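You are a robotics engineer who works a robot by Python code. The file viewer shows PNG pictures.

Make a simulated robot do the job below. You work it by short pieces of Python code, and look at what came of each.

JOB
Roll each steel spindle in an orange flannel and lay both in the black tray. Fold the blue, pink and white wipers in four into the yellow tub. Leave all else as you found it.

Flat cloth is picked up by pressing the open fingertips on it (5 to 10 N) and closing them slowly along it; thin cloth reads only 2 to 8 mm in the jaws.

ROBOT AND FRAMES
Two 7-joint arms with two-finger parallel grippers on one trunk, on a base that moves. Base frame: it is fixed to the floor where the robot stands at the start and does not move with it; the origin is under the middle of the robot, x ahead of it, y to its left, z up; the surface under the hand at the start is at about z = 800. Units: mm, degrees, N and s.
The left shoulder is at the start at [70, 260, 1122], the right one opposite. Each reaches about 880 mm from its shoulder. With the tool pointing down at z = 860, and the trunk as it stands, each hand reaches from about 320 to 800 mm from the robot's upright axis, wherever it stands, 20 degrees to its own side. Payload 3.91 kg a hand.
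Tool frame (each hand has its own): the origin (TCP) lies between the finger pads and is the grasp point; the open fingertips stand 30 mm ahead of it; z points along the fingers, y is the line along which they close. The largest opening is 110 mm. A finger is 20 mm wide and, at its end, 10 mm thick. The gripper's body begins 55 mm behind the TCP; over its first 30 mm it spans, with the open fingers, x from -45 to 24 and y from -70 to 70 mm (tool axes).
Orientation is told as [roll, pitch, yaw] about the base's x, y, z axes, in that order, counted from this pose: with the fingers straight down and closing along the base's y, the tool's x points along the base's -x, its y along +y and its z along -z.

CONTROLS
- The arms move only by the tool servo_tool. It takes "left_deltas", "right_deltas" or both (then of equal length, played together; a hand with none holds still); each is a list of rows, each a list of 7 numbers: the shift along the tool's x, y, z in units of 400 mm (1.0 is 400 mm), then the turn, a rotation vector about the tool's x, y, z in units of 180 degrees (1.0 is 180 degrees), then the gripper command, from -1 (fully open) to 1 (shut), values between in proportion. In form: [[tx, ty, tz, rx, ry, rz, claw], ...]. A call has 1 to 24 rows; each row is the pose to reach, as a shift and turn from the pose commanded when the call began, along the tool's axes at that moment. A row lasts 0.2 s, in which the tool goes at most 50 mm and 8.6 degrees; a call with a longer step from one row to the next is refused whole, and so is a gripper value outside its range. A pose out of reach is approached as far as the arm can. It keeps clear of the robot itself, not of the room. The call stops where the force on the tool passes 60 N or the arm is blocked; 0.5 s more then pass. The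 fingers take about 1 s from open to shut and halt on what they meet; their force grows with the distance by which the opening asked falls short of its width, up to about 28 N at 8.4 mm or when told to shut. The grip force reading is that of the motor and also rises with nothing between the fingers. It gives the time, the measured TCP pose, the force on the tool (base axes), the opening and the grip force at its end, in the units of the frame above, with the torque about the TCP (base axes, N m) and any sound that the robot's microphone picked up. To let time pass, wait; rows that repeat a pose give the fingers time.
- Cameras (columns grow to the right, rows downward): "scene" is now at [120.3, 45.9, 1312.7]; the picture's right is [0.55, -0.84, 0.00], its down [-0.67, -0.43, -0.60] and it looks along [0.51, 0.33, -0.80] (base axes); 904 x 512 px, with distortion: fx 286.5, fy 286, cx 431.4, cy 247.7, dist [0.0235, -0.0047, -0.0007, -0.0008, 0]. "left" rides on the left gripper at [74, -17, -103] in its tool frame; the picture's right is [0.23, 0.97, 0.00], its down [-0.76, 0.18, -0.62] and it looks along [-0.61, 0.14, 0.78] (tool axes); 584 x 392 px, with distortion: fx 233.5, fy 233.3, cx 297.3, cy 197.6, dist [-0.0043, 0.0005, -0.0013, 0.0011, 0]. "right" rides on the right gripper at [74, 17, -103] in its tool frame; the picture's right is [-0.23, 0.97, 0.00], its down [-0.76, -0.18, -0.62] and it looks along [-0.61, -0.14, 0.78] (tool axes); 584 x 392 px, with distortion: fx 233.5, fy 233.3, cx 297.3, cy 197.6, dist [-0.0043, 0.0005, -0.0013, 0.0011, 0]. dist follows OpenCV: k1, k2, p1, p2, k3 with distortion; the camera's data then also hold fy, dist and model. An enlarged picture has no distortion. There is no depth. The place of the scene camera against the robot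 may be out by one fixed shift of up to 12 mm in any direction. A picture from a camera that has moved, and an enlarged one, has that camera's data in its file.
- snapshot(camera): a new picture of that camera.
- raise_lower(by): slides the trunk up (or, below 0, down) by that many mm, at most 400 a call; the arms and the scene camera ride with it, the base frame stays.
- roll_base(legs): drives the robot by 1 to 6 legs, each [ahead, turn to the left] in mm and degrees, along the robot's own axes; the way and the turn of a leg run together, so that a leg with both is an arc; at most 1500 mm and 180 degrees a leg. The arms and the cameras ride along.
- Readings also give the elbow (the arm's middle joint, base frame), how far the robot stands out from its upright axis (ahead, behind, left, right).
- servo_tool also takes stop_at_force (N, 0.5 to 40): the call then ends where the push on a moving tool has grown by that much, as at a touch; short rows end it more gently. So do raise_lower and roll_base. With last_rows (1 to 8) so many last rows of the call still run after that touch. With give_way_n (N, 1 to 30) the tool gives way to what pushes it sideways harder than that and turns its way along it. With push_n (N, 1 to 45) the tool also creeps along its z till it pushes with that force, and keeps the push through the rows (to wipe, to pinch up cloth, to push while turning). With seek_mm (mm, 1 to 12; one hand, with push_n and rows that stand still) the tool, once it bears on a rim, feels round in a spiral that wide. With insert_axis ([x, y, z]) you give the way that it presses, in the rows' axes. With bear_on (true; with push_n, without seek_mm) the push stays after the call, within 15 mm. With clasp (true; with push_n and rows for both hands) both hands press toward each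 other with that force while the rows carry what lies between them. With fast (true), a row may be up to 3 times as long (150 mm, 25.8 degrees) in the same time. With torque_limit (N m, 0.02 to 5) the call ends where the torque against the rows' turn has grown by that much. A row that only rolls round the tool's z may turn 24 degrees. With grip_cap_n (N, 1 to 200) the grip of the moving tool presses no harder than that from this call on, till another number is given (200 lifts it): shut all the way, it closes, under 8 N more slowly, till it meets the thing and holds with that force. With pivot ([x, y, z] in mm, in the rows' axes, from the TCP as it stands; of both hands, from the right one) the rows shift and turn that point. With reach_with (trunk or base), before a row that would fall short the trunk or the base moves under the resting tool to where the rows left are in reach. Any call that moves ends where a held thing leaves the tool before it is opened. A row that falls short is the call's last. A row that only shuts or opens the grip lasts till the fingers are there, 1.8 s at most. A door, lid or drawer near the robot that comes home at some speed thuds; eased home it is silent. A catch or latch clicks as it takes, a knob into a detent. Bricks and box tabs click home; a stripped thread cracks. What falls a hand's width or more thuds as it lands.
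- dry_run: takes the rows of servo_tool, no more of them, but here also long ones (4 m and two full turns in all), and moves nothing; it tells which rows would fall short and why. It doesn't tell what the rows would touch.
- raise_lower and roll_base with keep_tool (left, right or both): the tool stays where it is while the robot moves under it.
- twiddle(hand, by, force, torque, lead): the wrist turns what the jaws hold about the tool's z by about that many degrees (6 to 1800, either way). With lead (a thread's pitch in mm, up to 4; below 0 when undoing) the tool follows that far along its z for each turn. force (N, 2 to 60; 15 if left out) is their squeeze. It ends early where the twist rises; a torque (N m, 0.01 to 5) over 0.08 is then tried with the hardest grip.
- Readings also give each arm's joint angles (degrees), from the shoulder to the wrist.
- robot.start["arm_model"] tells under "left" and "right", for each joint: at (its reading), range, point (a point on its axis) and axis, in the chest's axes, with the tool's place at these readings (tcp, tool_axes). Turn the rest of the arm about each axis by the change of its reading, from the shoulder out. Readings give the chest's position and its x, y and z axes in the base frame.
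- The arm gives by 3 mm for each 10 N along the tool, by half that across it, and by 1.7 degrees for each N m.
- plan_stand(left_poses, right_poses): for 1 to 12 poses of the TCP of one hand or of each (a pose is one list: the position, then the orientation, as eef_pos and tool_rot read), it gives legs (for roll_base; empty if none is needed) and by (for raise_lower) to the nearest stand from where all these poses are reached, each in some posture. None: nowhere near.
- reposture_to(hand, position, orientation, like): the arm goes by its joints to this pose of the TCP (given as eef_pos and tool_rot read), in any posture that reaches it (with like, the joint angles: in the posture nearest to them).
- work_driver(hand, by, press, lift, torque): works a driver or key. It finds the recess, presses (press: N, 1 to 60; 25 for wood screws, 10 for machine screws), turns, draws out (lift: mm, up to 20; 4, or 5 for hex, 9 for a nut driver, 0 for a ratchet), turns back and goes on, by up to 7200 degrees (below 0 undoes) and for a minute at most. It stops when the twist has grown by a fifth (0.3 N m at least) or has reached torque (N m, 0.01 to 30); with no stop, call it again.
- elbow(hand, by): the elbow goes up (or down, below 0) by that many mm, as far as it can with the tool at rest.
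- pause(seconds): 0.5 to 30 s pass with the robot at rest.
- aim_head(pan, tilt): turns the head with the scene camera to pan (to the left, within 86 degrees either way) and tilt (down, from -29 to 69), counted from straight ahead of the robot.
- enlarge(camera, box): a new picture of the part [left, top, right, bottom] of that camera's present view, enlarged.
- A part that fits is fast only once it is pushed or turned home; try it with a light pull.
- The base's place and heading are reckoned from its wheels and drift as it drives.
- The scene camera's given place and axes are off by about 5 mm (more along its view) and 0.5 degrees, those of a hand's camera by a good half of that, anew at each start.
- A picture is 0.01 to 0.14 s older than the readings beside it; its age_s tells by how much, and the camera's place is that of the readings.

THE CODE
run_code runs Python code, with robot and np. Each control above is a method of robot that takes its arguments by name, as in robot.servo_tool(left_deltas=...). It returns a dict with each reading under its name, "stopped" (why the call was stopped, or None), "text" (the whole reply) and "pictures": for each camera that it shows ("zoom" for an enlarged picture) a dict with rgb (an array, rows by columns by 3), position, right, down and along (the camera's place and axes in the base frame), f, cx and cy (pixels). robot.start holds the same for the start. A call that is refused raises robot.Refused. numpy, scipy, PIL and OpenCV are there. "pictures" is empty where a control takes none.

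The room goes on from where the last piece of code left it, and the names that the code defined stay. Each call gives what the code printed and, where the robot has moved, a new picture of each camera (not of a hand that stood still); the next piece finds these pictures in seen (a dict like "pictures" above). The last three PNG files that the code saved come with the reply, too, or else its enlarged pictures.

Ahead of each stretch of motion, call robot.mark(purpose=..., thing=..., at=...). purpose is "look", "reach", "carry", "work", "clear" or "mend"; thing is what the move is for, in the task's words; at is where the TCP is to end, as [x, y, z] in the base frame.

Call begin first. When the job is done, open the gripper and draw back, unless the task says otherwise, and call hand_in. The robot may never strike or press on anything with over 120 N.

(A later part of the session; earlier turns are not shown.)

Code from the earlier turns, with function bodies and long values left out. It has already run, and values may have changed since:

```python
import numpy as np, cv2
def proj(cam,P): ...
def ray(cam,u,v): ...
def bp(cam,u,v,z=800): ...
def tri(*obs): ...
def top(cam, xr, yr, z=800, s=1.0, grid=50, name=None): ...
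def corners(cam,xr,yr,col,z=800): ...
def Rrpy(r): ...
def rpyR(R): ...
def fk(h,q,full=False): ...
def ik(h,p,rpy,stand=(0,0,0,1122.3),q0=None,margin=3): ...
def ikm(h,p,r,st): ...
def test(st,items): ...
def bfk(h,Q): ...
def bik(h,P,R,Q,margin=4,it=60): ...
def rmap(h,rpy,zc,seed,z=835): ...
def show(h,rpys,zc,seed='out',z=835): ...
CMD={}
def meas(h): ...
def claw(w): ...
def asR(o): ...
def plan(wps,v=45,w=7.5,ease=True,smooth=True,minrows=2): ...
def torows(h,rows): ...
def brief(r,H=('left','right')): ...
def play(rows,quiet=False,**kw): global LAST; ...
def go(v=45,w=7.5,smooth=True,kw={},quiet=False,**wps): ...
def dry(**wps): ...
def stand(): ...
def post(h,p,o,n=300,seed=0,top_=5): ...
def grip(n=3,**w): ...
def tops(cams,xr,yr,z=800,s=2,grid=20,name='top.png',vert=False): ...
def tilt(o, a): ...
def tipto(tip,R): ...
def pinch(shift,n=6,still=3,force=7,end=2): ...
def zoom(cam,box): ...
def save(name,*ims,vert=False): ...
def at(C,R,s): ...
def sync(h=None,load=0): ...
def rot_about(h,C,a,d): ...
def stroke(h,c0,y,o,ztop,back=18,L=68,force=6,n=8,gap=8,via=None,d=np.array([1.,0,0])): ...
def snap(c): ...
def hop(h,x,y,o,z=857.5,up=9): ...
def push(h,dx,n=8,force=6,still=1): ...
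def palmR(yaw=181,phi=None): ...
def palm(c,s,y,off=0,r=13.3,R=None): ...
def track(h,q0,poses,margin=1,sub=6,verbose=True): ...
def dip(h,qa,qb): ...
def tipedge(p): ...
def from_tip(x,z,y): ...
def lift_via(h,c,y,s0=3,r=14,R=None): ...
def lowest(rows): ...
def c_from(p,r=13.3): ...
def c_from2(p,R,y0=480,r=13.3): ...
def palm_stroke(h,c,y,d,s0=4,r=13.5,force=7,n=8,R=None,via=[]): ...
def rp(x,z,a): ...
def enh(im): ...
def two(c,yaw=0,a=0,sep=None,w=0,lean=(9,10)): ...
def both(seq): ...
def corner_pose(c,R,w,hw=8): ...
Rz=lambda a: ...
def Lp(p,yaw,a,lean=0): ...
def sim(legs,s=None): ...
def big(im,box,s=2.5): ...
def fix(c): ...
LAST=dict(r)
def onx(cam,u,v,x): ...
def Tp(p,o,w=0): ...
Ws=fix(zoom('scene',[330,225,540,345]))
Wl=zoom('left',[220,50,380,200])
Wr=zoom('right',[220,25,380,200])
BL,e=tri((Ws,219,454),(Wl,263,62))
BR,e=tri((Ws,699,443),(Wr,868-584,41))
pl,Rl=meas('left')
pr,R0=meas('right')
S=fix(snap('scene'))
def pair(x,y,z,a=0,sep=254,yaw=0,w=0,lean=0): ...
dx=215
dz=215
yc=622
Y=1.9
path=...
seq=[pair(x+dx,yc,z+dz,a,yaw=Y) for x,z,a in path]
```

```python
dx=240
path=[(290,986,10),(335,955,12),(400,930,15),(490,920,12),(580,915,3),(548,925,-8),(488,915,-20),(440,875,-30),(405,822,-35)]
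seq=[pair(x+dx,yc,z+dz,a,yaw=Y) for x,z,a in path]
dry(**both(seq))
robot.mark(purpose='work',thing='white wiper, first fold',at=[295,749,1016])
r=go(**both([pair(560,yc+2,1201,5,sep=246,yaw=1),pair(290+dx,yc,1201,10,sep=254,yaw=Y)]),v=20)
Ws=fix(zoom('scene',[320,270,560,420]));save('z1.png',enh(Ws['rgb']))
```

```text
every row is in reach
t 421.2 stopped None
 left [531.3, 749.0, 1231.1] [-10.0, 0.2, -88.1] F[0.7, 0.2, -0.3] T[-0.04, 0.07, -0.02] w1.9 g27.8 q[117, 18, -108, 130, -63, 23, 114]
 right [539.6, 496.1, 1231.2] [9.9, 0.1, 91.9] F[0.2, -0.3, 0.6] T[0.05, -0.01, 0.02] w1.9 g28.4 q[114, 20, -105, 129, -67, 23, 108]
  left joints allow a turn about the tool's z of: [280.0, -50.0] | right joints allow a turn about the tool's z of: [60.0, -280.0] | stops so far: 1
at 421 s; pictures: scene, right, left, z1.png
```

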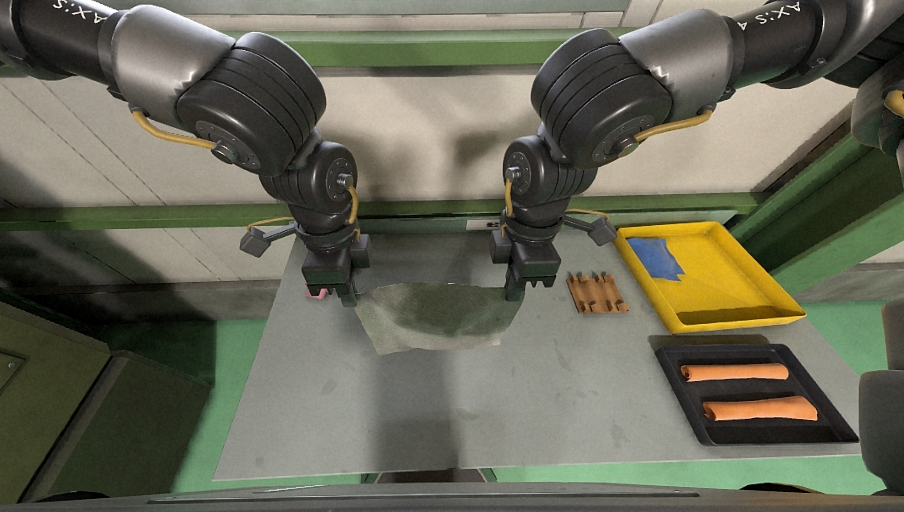

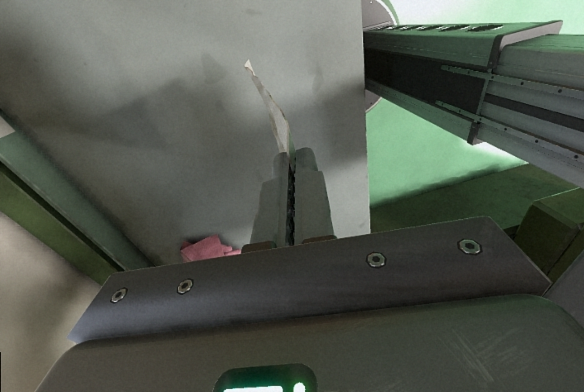

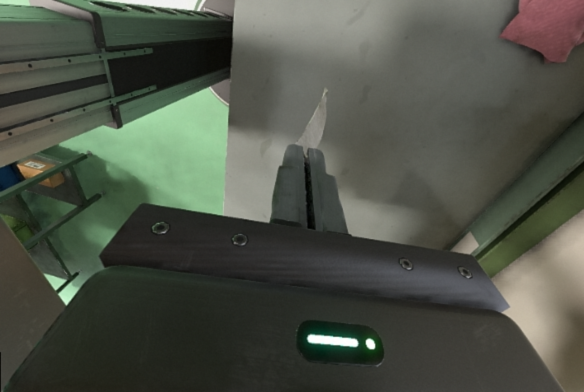

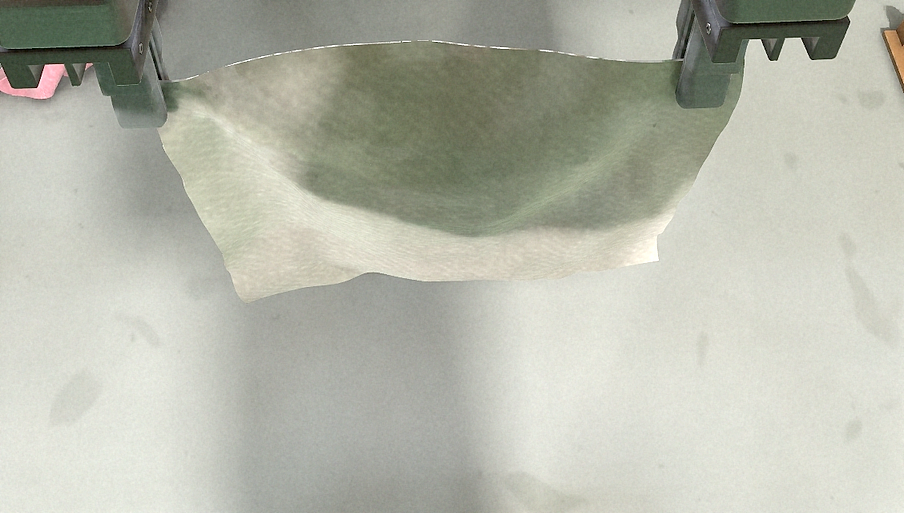

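```python
r=robot.roll_base(legs=[[-240,0]]);LAST=dict(r);sync();print(r['robot x, y, heading'],r['stopped'])
S=fix(snap('scene'));pl,Rl=meas('left');pr,R0=meas('right');print(pl+30*Rl[:,2],pr+30*R0[:,2])
L=snap('left');Rr_=snap('right')
tops([S,L,Rr_],(220,420),(400,850),z=800,s=1.3,grid=20,name='top.png')
```

```text
[-68.8, 625.4, -0.3] None
[ 285.2  746.8 1201.6] [ 292.6  493.5 1201.7]
at 426 s; pictures: scene, right, left, top.png
```

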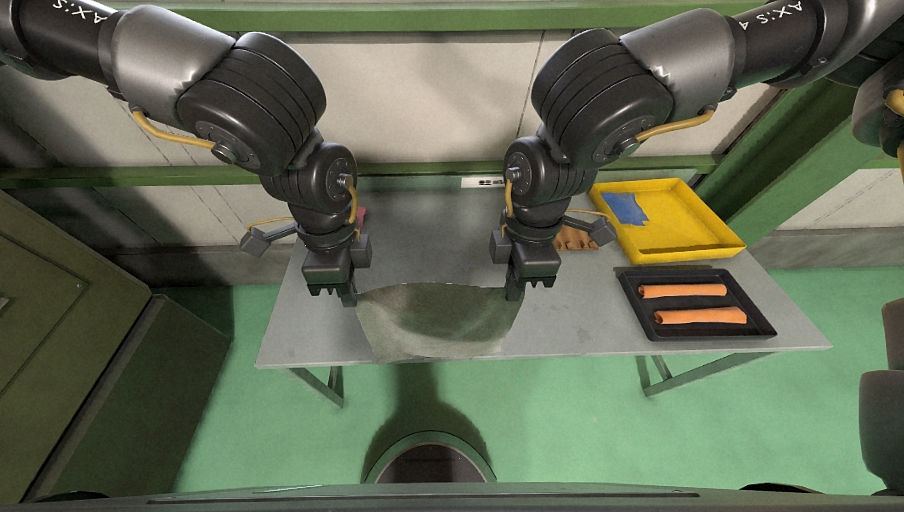

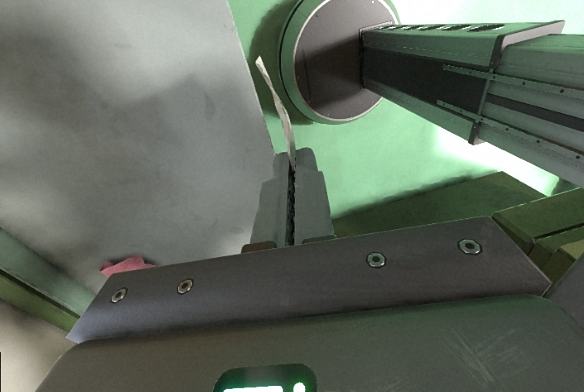

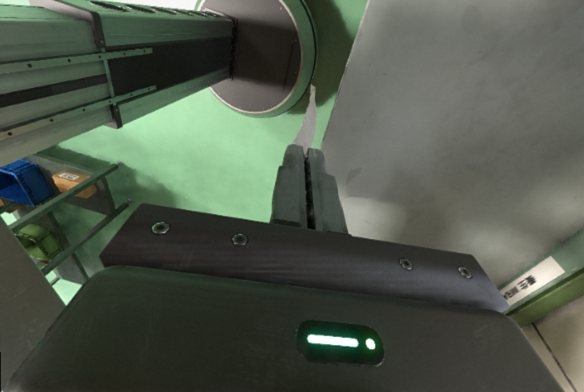

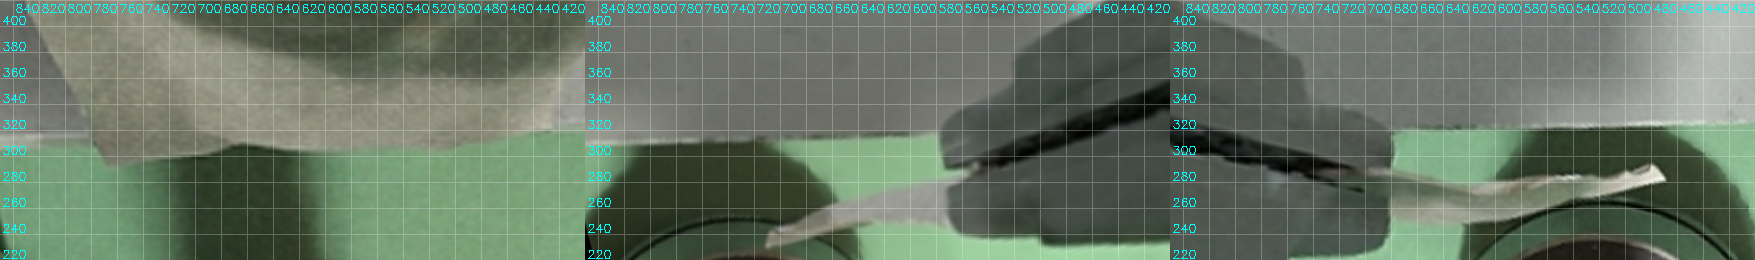

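```python
r=robot.raise_lower(by=-215);LAST=dict(r);sync();print(r['chest position'],r['stopped'])
yc=620
seq=[pair(335,yc,955,12,sep=258,yaw=Y),pair(400,yc+2,930,15,sep=260,yaw=Y),pair(490,yc+5,920,12,sep=261,yaw=Y),pair(578,yc+8,915,3,sep=261,yaw=Y)]
r=go(**both(seq),v=22)
Ws=fix(zoom('scene',[330,230,540,400]));L=snap('left');Rr_=snap('right')
tops([Ws,L,Rr_],(300,620),(430,810),z=801,s=1.6,grid=20,name='top.png')
```

```text
[-67.6, 625.9, 1204.9] None
t 436.3 stopped None
 left [575.1, 758.6, 944.7] [-2.9, 0.0, -88.2] F[-0.1, 0.3, -0.1] T[-0.06, 0.0, -0.03] w1.9 g27.7 q[104, 2, -131, 59, -63, 35, 62]
 right [583.9, 498.0, 944.3] [3.1, 0.1, 92.2] F[0.0, -0.1, -0.2] T[0.01, 0.03, 0.02] w1.9 g28.2 q[102, -1, -130, 52, -66, 37, 53]
  left joints allow a turn about the tool's z of: [240.0, -120.0] | right joints allow a turn about the tool's z of: [130.0, -240.0] | stops so far: 1
at 437 s; pictures: scene, right, left, top.png
```

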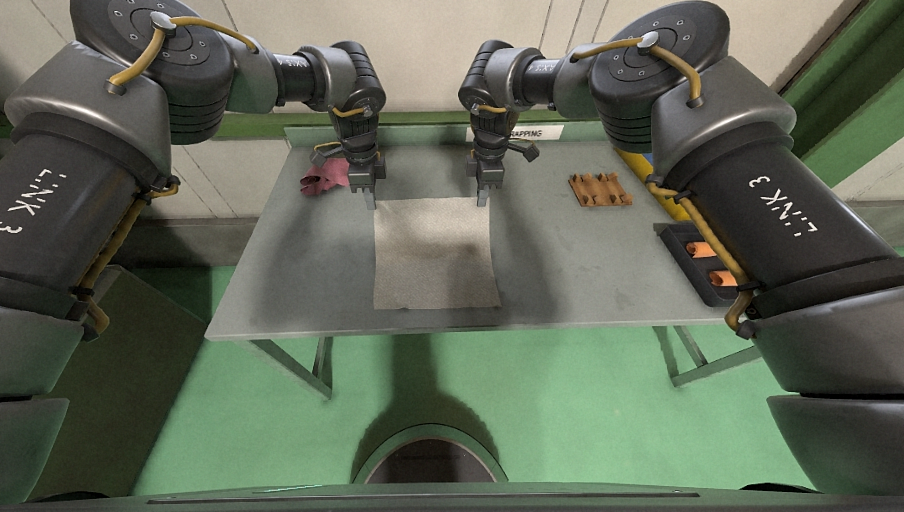

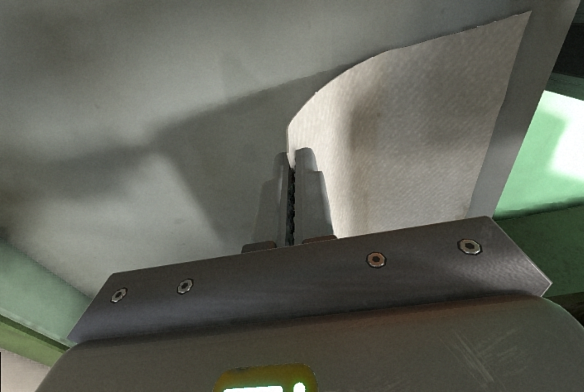

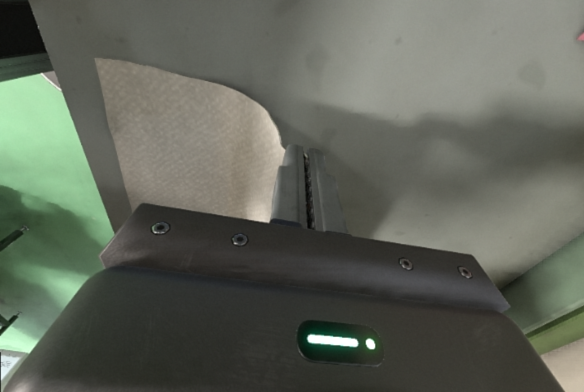

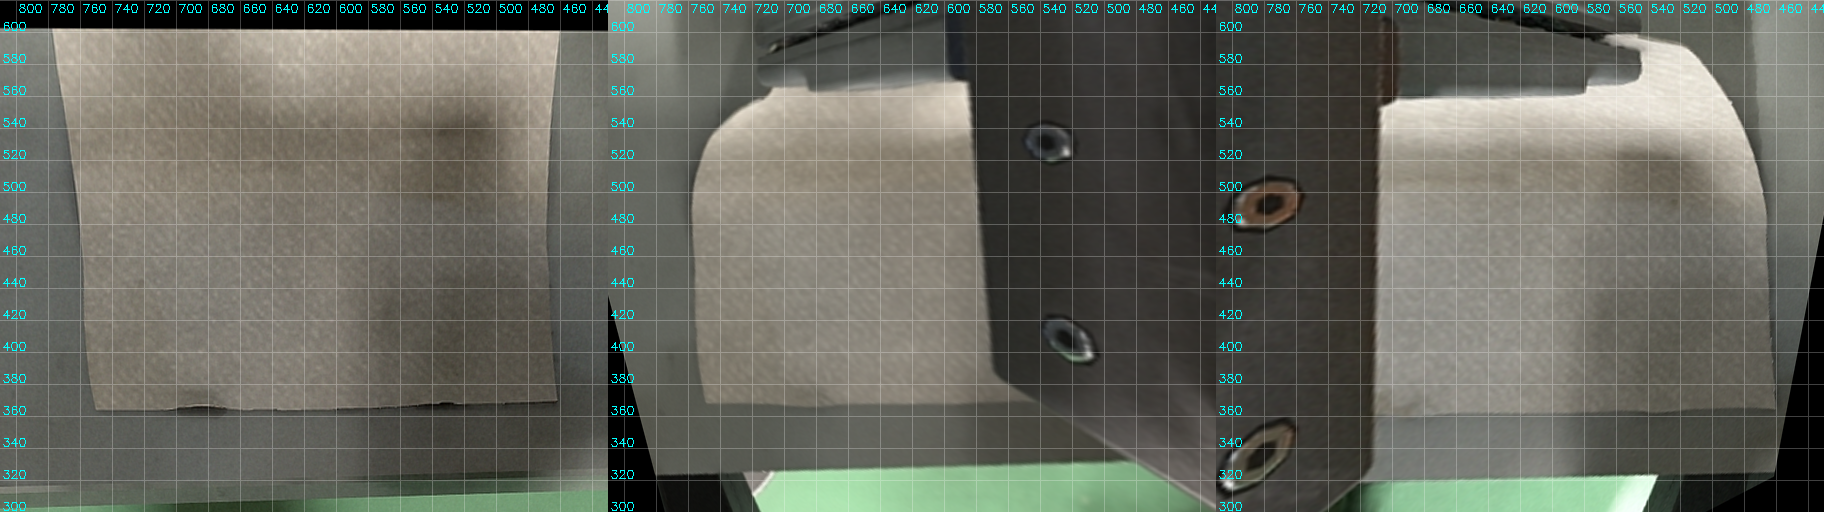

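```python
Y=1.0
seq=[pair(548,622,917,-6,sep=261,yaw=1.8),pair(490,618,912,-17,sep=261,yaw=1.5),pair(440,614,884,-25,sep=261,yaw=1.2),pair(406,612,848,-30,sep=261,yaw=Y),pair(388,611,818,-32,sep=261,yaw=Y)]
dry(**both(seq))
robot.mark(purpose='work',thing='white wiper, first fold',at=[372,741,843])
r=go(**both(seq),v=[20,22,22,18,12])
Ws=fix(zoom('scene',[330,230,540,400]));L=snap('left');Rr_=snap('right')
tops([Ws,L,Rr_],(300,560),(430,810),z=802,s=1.6,grid=20,name='top.png')
```

```text
every row is in reach
t 440.0 stopped None
 left [370.0, 741.4, 842.9] [32.0, 0.0, -89.0] F[-1.3, -0.5, 0.1] T[0.03, -0.14, 0.03] w1.9 g27.8 q[96, -2, -132, 127, -74, -45, 134]
 right [374.4, 480.2, 842.8] [-32.0, -0.1, 91.2] F[0.3, -0.3, 0.5] T[0.04, 0.11, 0.04] w1.9 g27.3 q[95, 6, -132, 129, -71, -49, 124]
  left joints allow a turn about the tool's z of: [300.0, -40.0] | right joints allow a turn about the tool's z of: [50.0, -290.0] | stops so far: 1
at 440 s; pictures: scene, right, left, top.png
```

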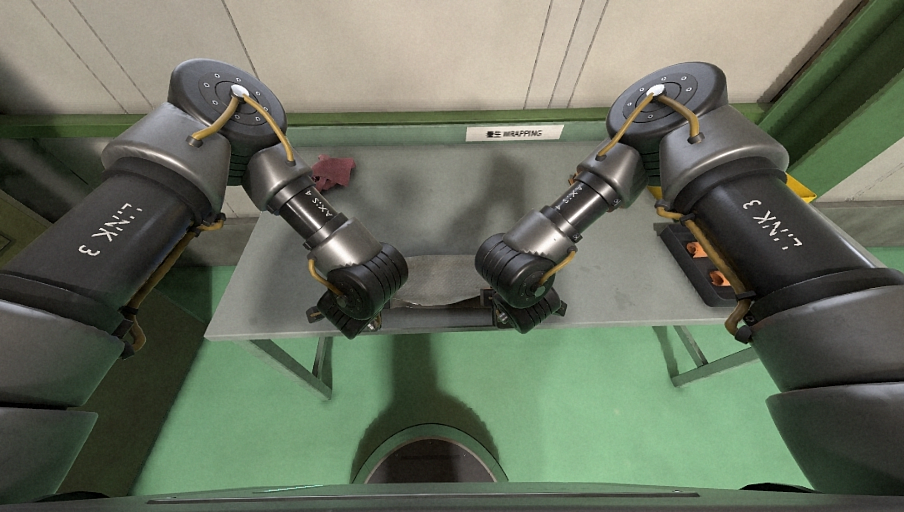

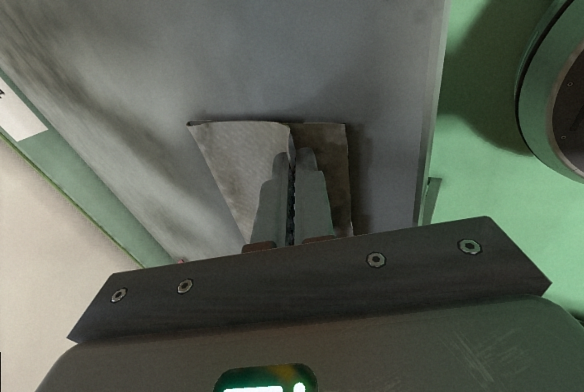

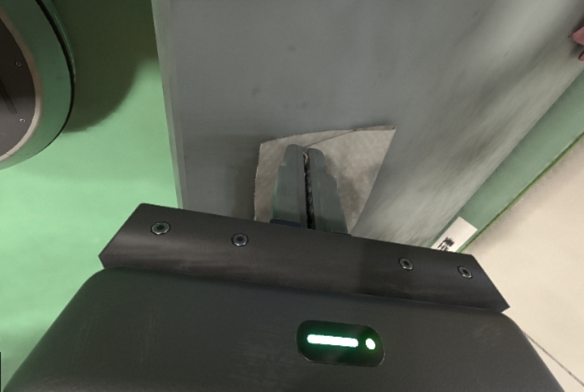

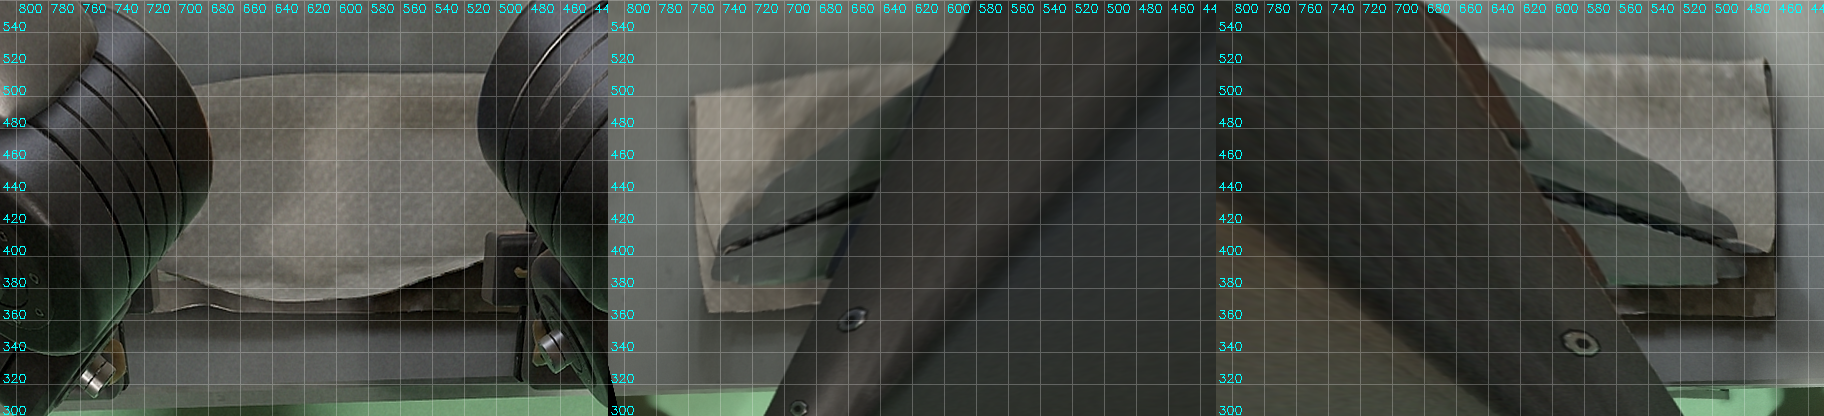

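```python
robot.mark(purpose='clear',thing='white wiper',at=[340,760,920])
pl,Rl=CMD['left'];pr,R0=CMD['right']
r=go(left=[(pl+[3,3,-1],Rl,0),(pl+[3,3,0],Rl,14)],right=[(pr+[-5,0,-1],R0,0),(pr+[-5,0,0],R0,14)],v=[4,0.3],quiet=True)
Rl2=tilt([0,-5,-90],-14);Rr2=tilt([0,-5,90],-14)
r=go(left=[(pl+[-18,3,2],tilt([0,0,-89],-26),18),(pl+[-30,10,30],tilt([0,0,-89],-20),24),(tipto([375,830,930],Rl2),Rl2,40)],
     right=[(pr+[-26,0,2],tilt([0,0,91],-26),18),(pr+[-36,-8,30],tilt([0,0,91],-20),24),(tipto([385,420,930],Rr2),Rr2,40)],v=[10,18,35])
Ws=fix(zoom('scene',[330,220,540,350]));L=snap('left');Rr_=snap('right')
tops([Ws,L,Rr_],(300,560),(430,810),z=802,s=1.6,grid=20,name='top.png');save('z1.png',enh(Ws['rgb']))
```

```text
t 444.0 stopped None
 left [367.4, 832.1, 958.5] [14.1, -4.7, -91.4] F[-0.7, -0.6, -0.2] T[0.06, -0.1, 0.03] w38.5 g0.1 q[113, 32, -120, 136, -61, -13, 98]
 right [377.6, 417.2, 957.9] [-13.8, -4.8, 91.1] F[0.1, -0.1, -0.1] T[0.01, 0.01, 0.01] w40.9 g0.0 q[113, 33, -120, 133, -61, -12, 95]
  left joints allow a turn about the tool's z of: [270.0, -70.0] | right joints allow a turn about the tool's z of: [70.0, -260.0] | stops so far: 1
at 444 s; pictures: scene, right, left, top.png, z1.png
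```

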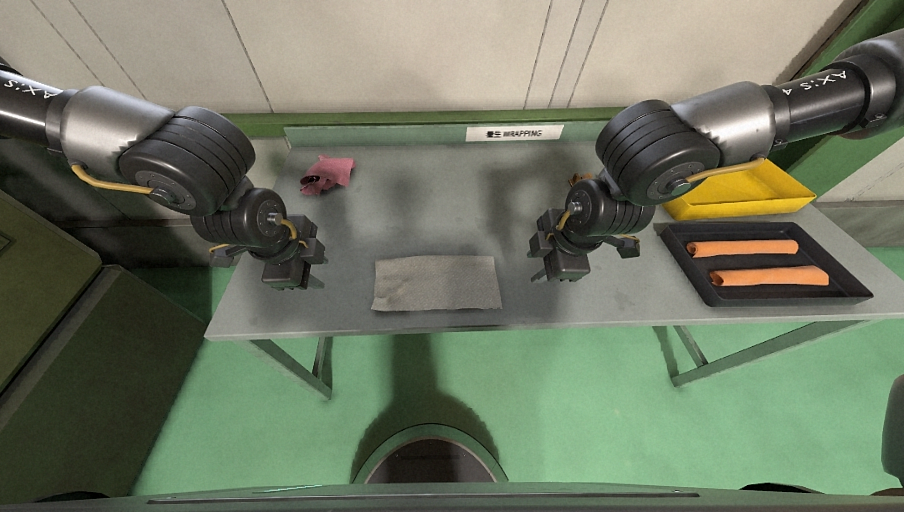

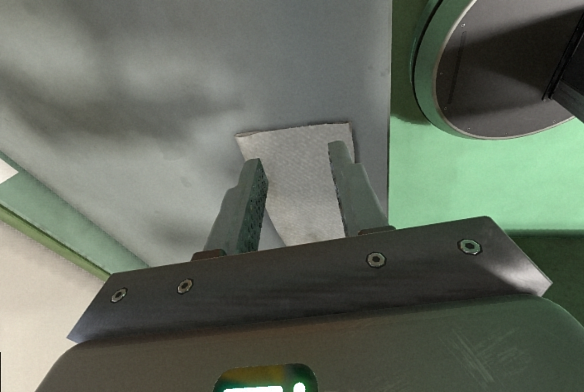

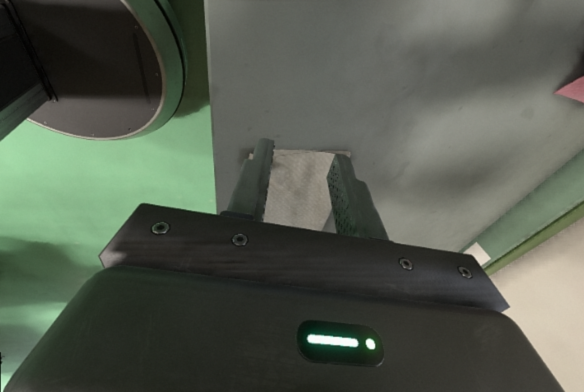

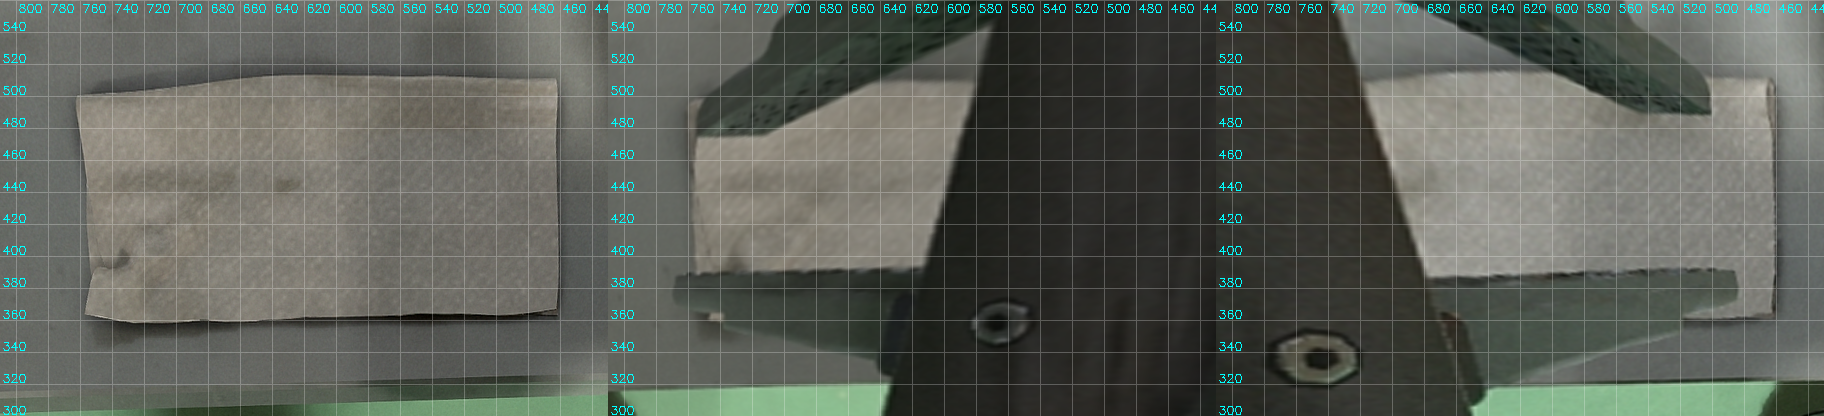

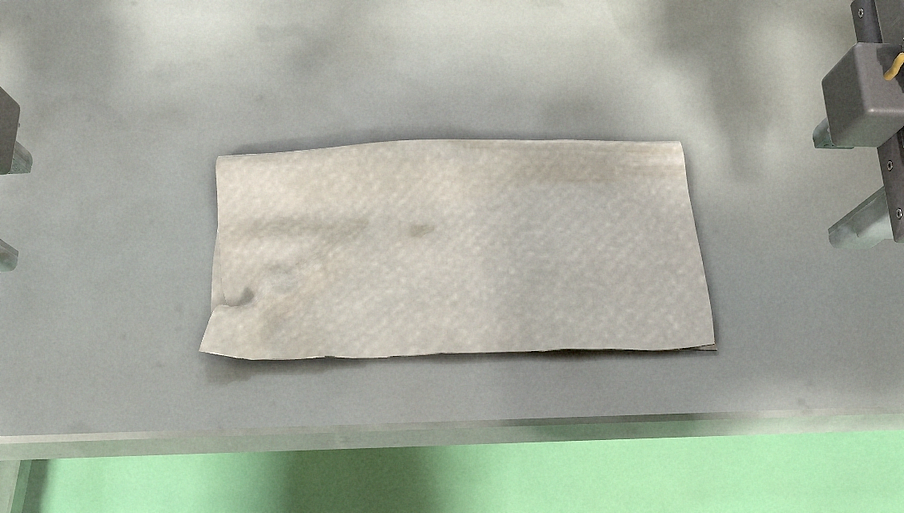

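```python
robot.mark(purpose='reach',thing='white wiper',at=[434,609,833])
r=go(left=[((405,720,925),[0,-3,-125],70),((430,625,885),[0,0,-170],100),((434,609,855),[0,0,-179],104),((434,609,835),[0,0,-179],104)],
    right=[((400,420,945),tilt([0,-7,90],-9),50),((430,425,925),tilt([0,-9,90],-3),60),((450,430,915),[0,-9,90],64),((455,432,912),[0,-9,90],64)],v=[40,40,25,14])
robot.mark(purpose='work',thing='white wiper, turn lengthwise',at=[500,625,832])
z0=CMD['left'][0][2]
rows=plan({'left':[((468,614,z0),[0,0,-160],104),((494,621,z0),[0,0,-126],104),((500,625,z0),[0,0,-90.2],104)]},v=14,w=6.5)
rows['left']=[(CMD['left'][0],CMD['left'][1],104)]*3+rows['left']
r=play(rows,push_n=6)
Ws=fix(zoom('scene',[340,190,520,330]));L=snap('left');Rr_=snap('right')
tops([Ws,L,Rr_],(320,680),(510,750),z=802,s=2,grid=20,name='top.png')
```

```text
t 447.7 stopped None
 left [434.2, 608.8, 834.2] [-0.1, 0.0, -179.1] F[0.0, -0.1, 0.2] T[0.0, -0.02, 0.0] w104.0 g0.2 q[97, -10, -127, 82, -53, 12, 5]
 right [455.1, 431.8, 911.5] [-0.1, -8.8, 90.1] F[-0.8, -0.6, 0.2] T[0.06, -0.1, -0.02] w63.9 g0.1 q[104, 29, -120, 103, -56, 9, 74]
  left joints allow a turn about the tool's z of: [190.0, -180.0] | right joints allow a turn about the tool's z of: [100.0, -250.0] | stops so far: 1
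t 451.6 stopped None
 left [500.0, 625.4, 831.3] [0.0, 0.0, -90.6] F[0.0, 0.2, 4.6] T[-0.01, 0.07, -0.08] w104.0 g0.1 q[87, -7, -111, 60, -70, 7, 68]
  left joints allow a turn about the tool's z of: [260.0, -110.0] | stops so far: 1
at 452 s; pictures: scene, right, left, top.png
```

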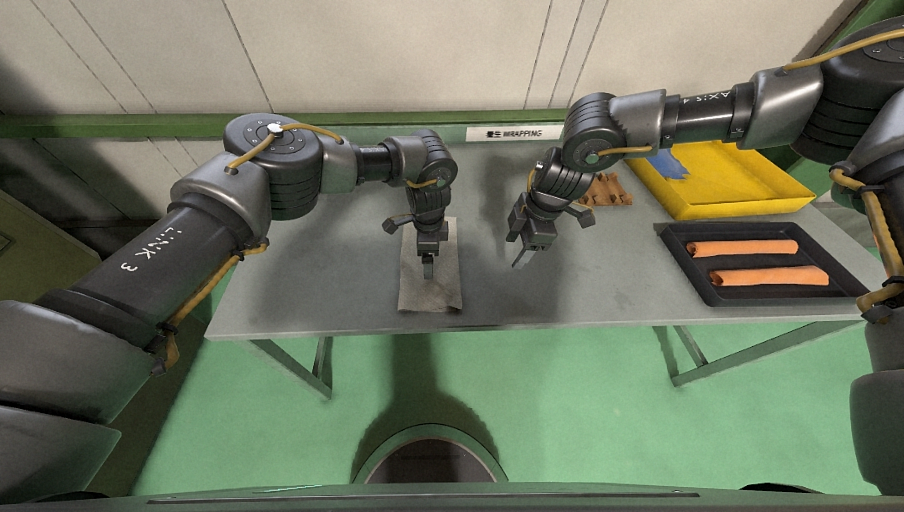

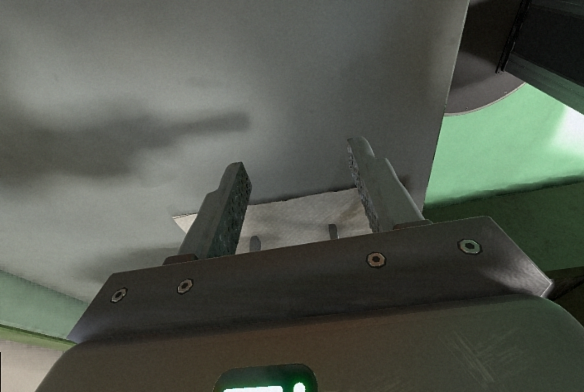

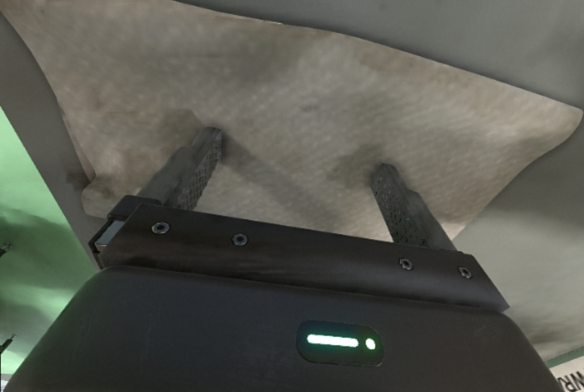

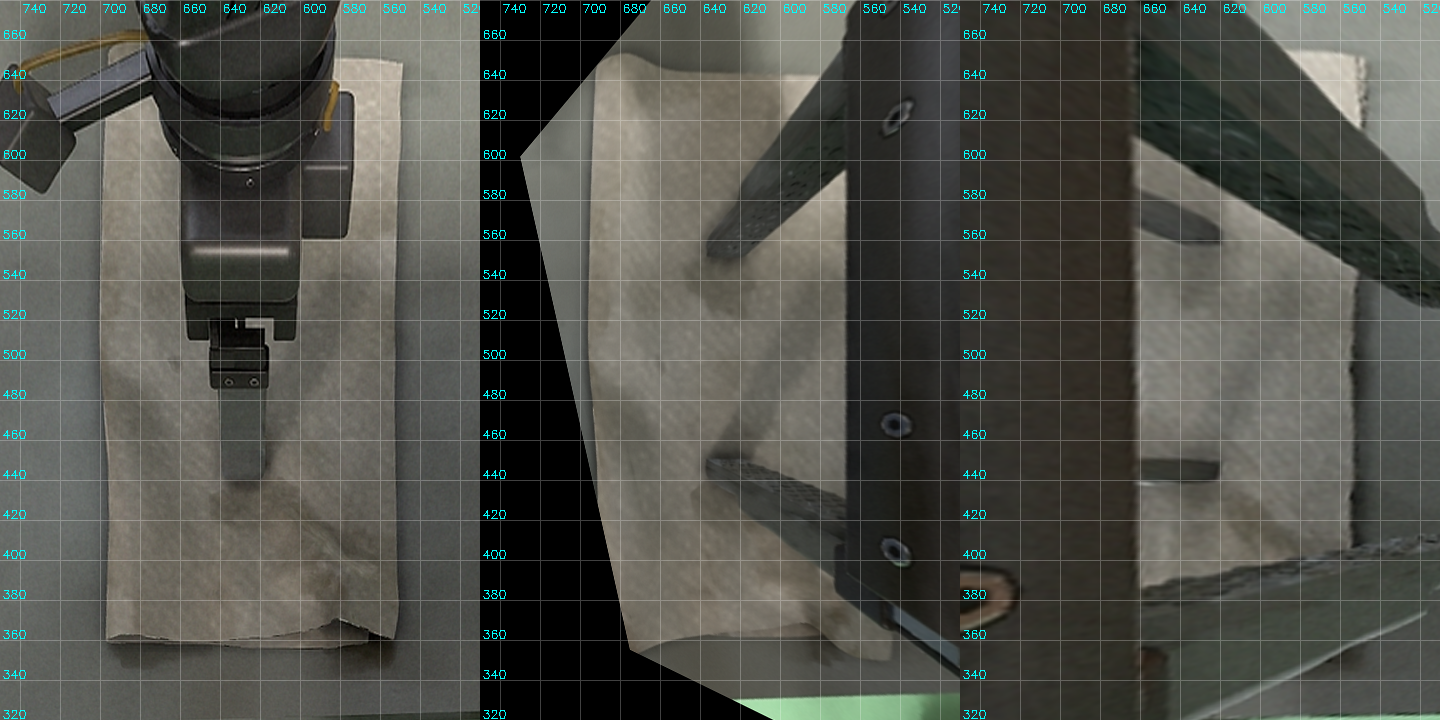

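```python
pL=[0,-9,-90];pR=[0,-10,90];RL=asR(pL);RR=asR(pR)
tL=np.array([502,683,802.]);tR=np.array([502,577,802.]);W=56
wl=[((500,627,846),[0,-1,-90],100),(tipto(tL+[0,-6,28],RL),pL,W+8),(tipto(tL+[0,0,20],RL),pL,W),(tipto(tL+[0,0,3],RL),pL,W)]
wr=[((462,440,910),pR,W),(tipto(tR+[-12,-50,52],RR),pR,W),(tipto(tR+[0,-2,24],RR),pR,W),(tipto(tR+[0,0,3],RR),pR,W)]
dry(left=wl,right=wr)
robot.mark(purpose='reach',thing='white wiper, middle fold line',at=list(tipto(tL,RL)))
r=go(left=wl,right=wr,v=[18,35,30,12],quiet=True)
robot.mark(purpose='work',thing='white wiper, second fold',at=list(tipto(tL,RL)))
r=pinch({'left':[0,0,0],'right':[0,0,0]},n=9,force=9,end=4)
Ws=fix(zoom('scene',[360,200,500,325]));L=snap('left');Rr_=snap('right')
tops([Ws,L,Rr_],(320,680),(510,750),z=802,s=2,grid=20,name='top.png')
```

```text
every row is in reach
t 459.5 stopped None
 left [500.9, 685.4, 831.8] [0.5, -9.2, -89.6] F[0.3, -1.2, 9.0] T[0.0, -0.04, 0.01] w4.5 g17.5 q[85, 10, -105, 75, -65, 3, 67]
 right [501.3, 573.7, 833.6] [-0.3, -10.1, 90.2] F[0.6, 0.8, 9.8] T[0.0, 0.02, 0.03] w8.8 g24.2 q[92, 6, -119, 77, -52, 11, 74]
  left joints allow a turn about the tool's z of: [260.0, -110.0] | right joints allow a turn about the tool's z of: [110.0, -260.0] | stops so far: 1
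at 460 s; pictures: scene, right, left, top.png
```

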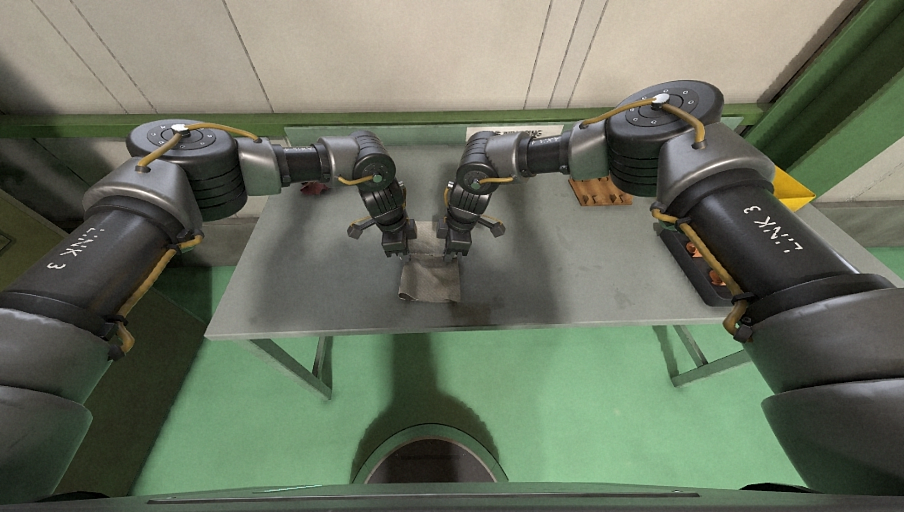

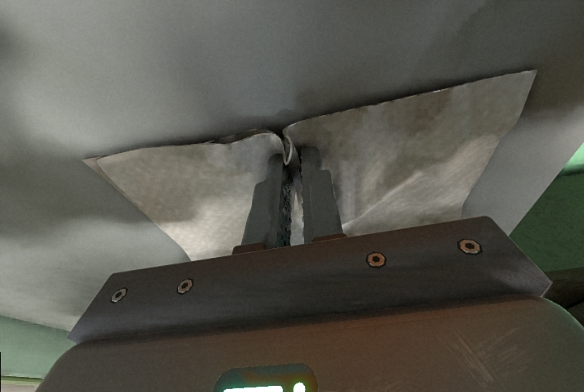

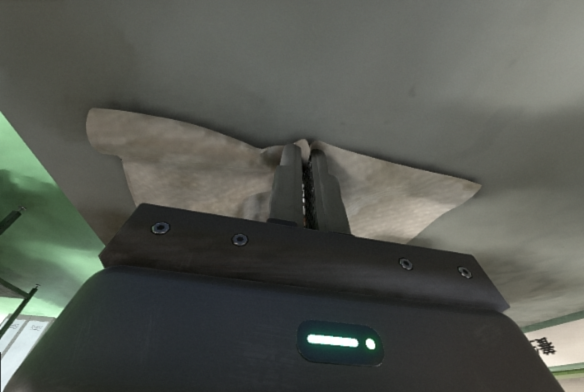

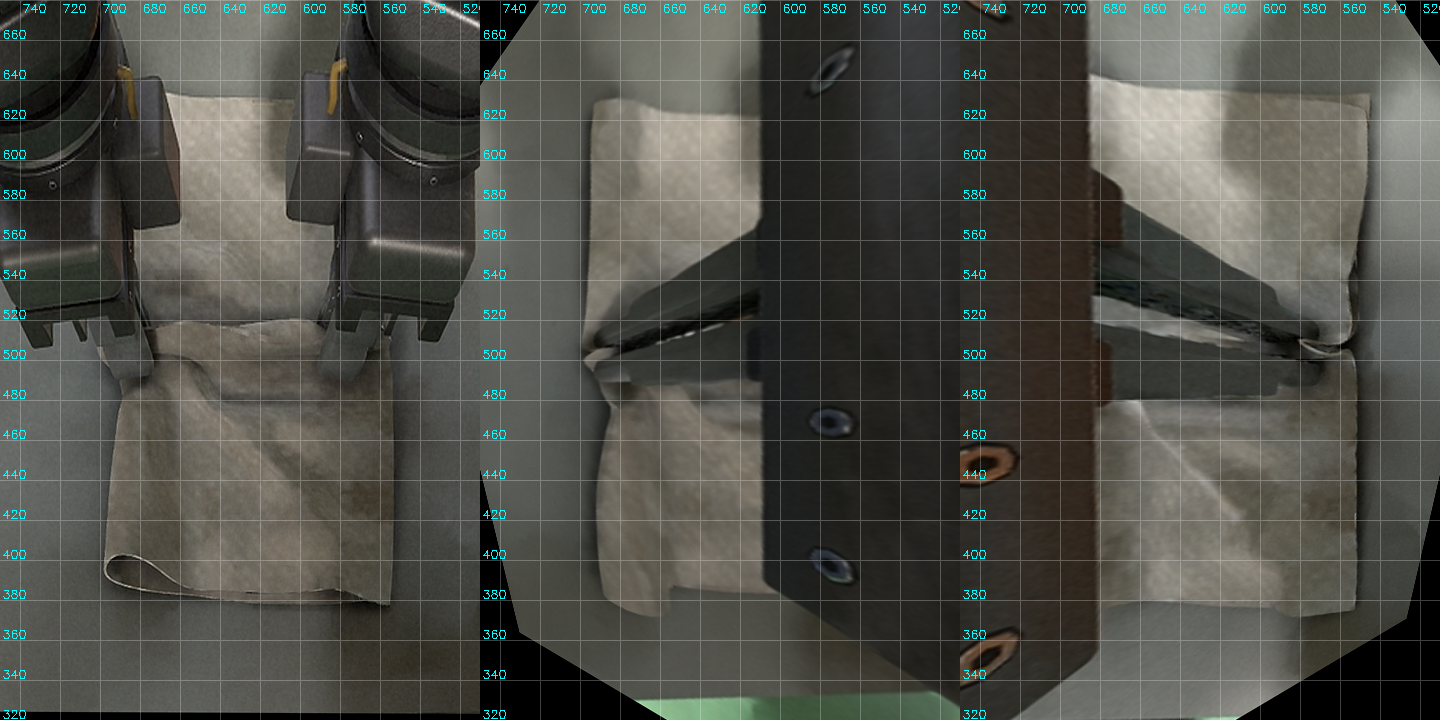

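```python
r=play({h:[(CMD[h][0]+[0,0,1.0],CMD[h][1],0)]*4 for h in ('left','right')})
print(r['left_gripper_width'],r['left_grip_force'],r['right_gripper_width'],r['right_grip_force'])
Za=zoom('right',[230,110,350,200]);Zb=zoom('left',[245,110,365,200]);save('z.png',enh(Za['rgb']),enh(Zb['rgb']))
```

```text
t 460.4 stopped None
 left [500.9, 685.4, 831.8] [0.5, -9.3, -89.6] F[0.1, -1.5, 7.1] T[-0.01, -0.02, 0.01] w4.5 g17.7 q[85, 10, -105, 75, -65, 3, 67]
 right [501.3, 573.7, 833.7] [-0.3, -10.1, 90.2] F[0.7, 0.9, 7.7] T[0.03, 0.05, 0.02] w8.8 g23.8 q[92, 6, -119, 77, -52, 11, 74]
  left joints allow a turn about the tool's z of: [260.0, -110.0] | right joints allow a turn about the tool's z of: [110.0, -260.0] | stops so far: 1
4.5 17.7 8.8 23.8
at 460 s; pictures: scene, z.png
```

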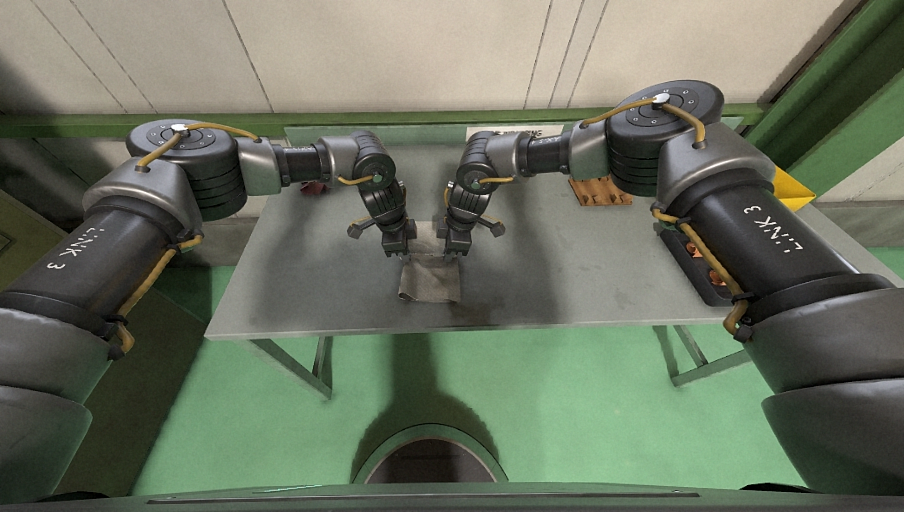

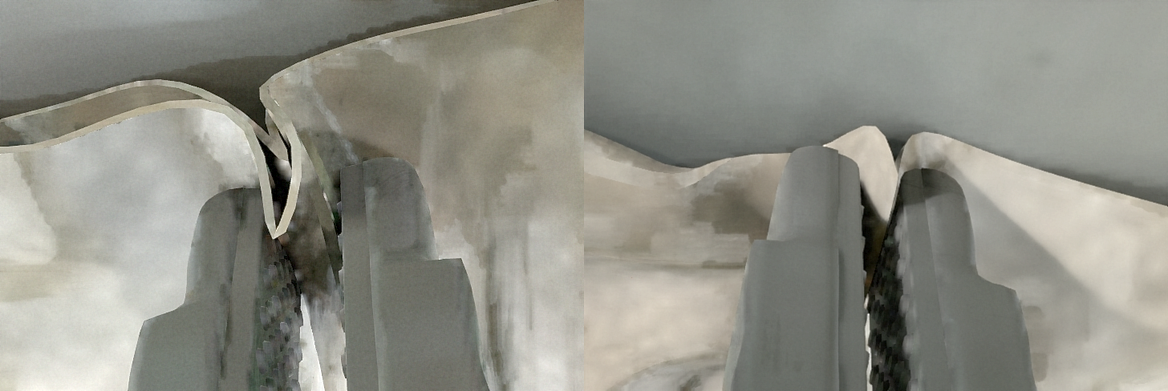

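```python
r=play({h:[(CMD[h][0]+[0,0,z],CMD[h][1],0) for z in (1,2,2.5,2.5,2.5,2.5)] for h in ('left','right')})
Za=zoom('right',[230,110,350,200]);Zb=zoom('left',[245,110,365,200]);save('z.png',enh(Za['rgb']),enh(Zb['rgb']))
```

```text
t 461.7 stopped None
 left [501.1, 685.5, 831.9] [0.3, -9.3, -89.5] F[-0.3, -1.9, 3.3] T[-0.03, -0.01, 0.01] w4.3 g17.1 q[85, 10, -105, 75, -65, 3, 67]
 right [501.6, 572.9, 833.9] [-0.2, -10.2, 90.1] F[0.3, 1.9, 2.3] T[0.07, 0.02, -0.01] w4.0 g28.0 q[92, 6, -119, 77, -52, 11, 74]
  left joints allow a turn about the tool's z of: [260.0, -110.0] | right joints allow a turn about the tool's z of: [110.0, -260.0] | stops so far: 1
at 462 s; pictures: scene, right, z.png
```

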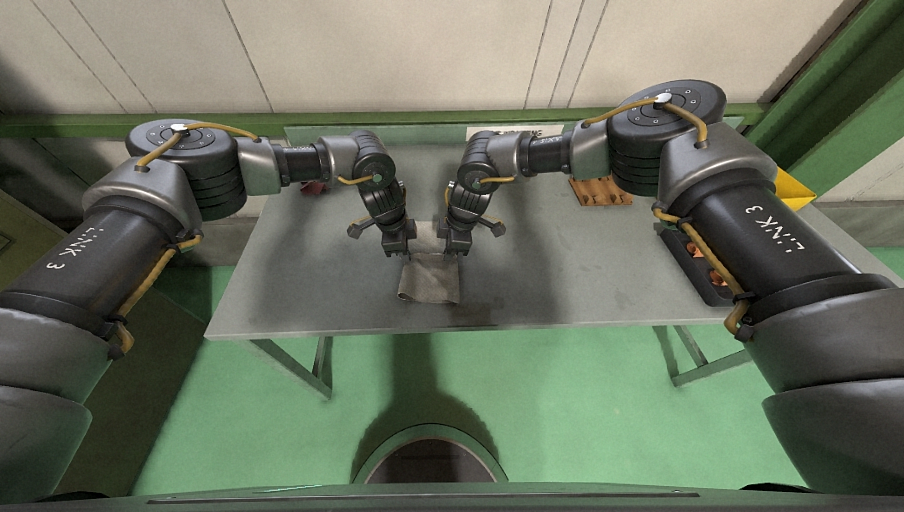

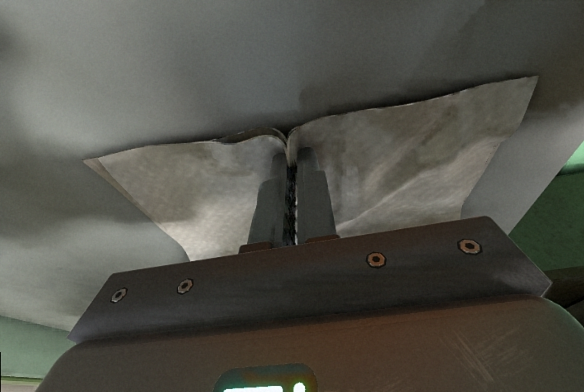

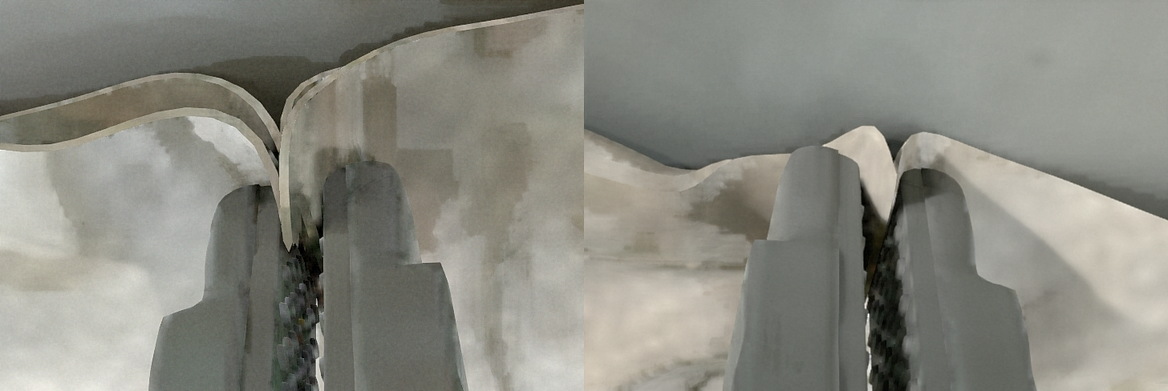

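```python
pl,Rl=CMD['left'];pr,R0=CMD['right']
SEP=np.linalg.norm((pl+30*Rl[:,2])-(pr+30*R0[:,2]));print(SEP)
yc=(pl[1]+pr[1])/2
e=two([300,yc-20,1010],8,10)
robot.mark(purpose='work',thing='white wiper, second fold',at=list(pl+[0,0,150]))
r=go(left=[(pl+[0,0,6],None,0),(pl+[0,0,110],None,0),(pl+[-25,0,185],None,0)],right=[(pr+[0,0,6],None,0),(pr+[0,0,110],None,0),(pr+[-25,0,185],None,0)],v=[3,20,28])
Ws=zoom('scene',[350,160,530,300]);save('z1.png',enh(Ws['rgb']))
Zt=fix(zoom('scene',[610,125,830,235]))
tops([Zt],(580,1080),(-460,20),z=860,s=1.4,grid=20,name='top.png')
```

```text
101.49935658518605
t 464.6 stopped None
 left [477.4, 684.9, 1015.3] [0.2, -9.1, -89.5] F[0.0, -0.8, -0.4] T[-0.03, -0.02, 0.01] w4.3 g16.8 q[108, 12, -106, 92, -68, 19, 82]
 right [478.0, 572.6, 1017.9] [-0.1, -10.2, 90.1] F[0.2, 0.7, 0.0] T[0.04, 0.05, 0.01] w4.0 g27.7 q[110, 11, -109, 91, -64, 21, 83]
  left joints allow a turn about the tool's z of: [270.0, -90.0] | right joints allow a turn about the tool's z of: [90.0, -270.0] | stops so far: 1
at 465 s; pictures: scene, right, left, z1.png, top.png
```

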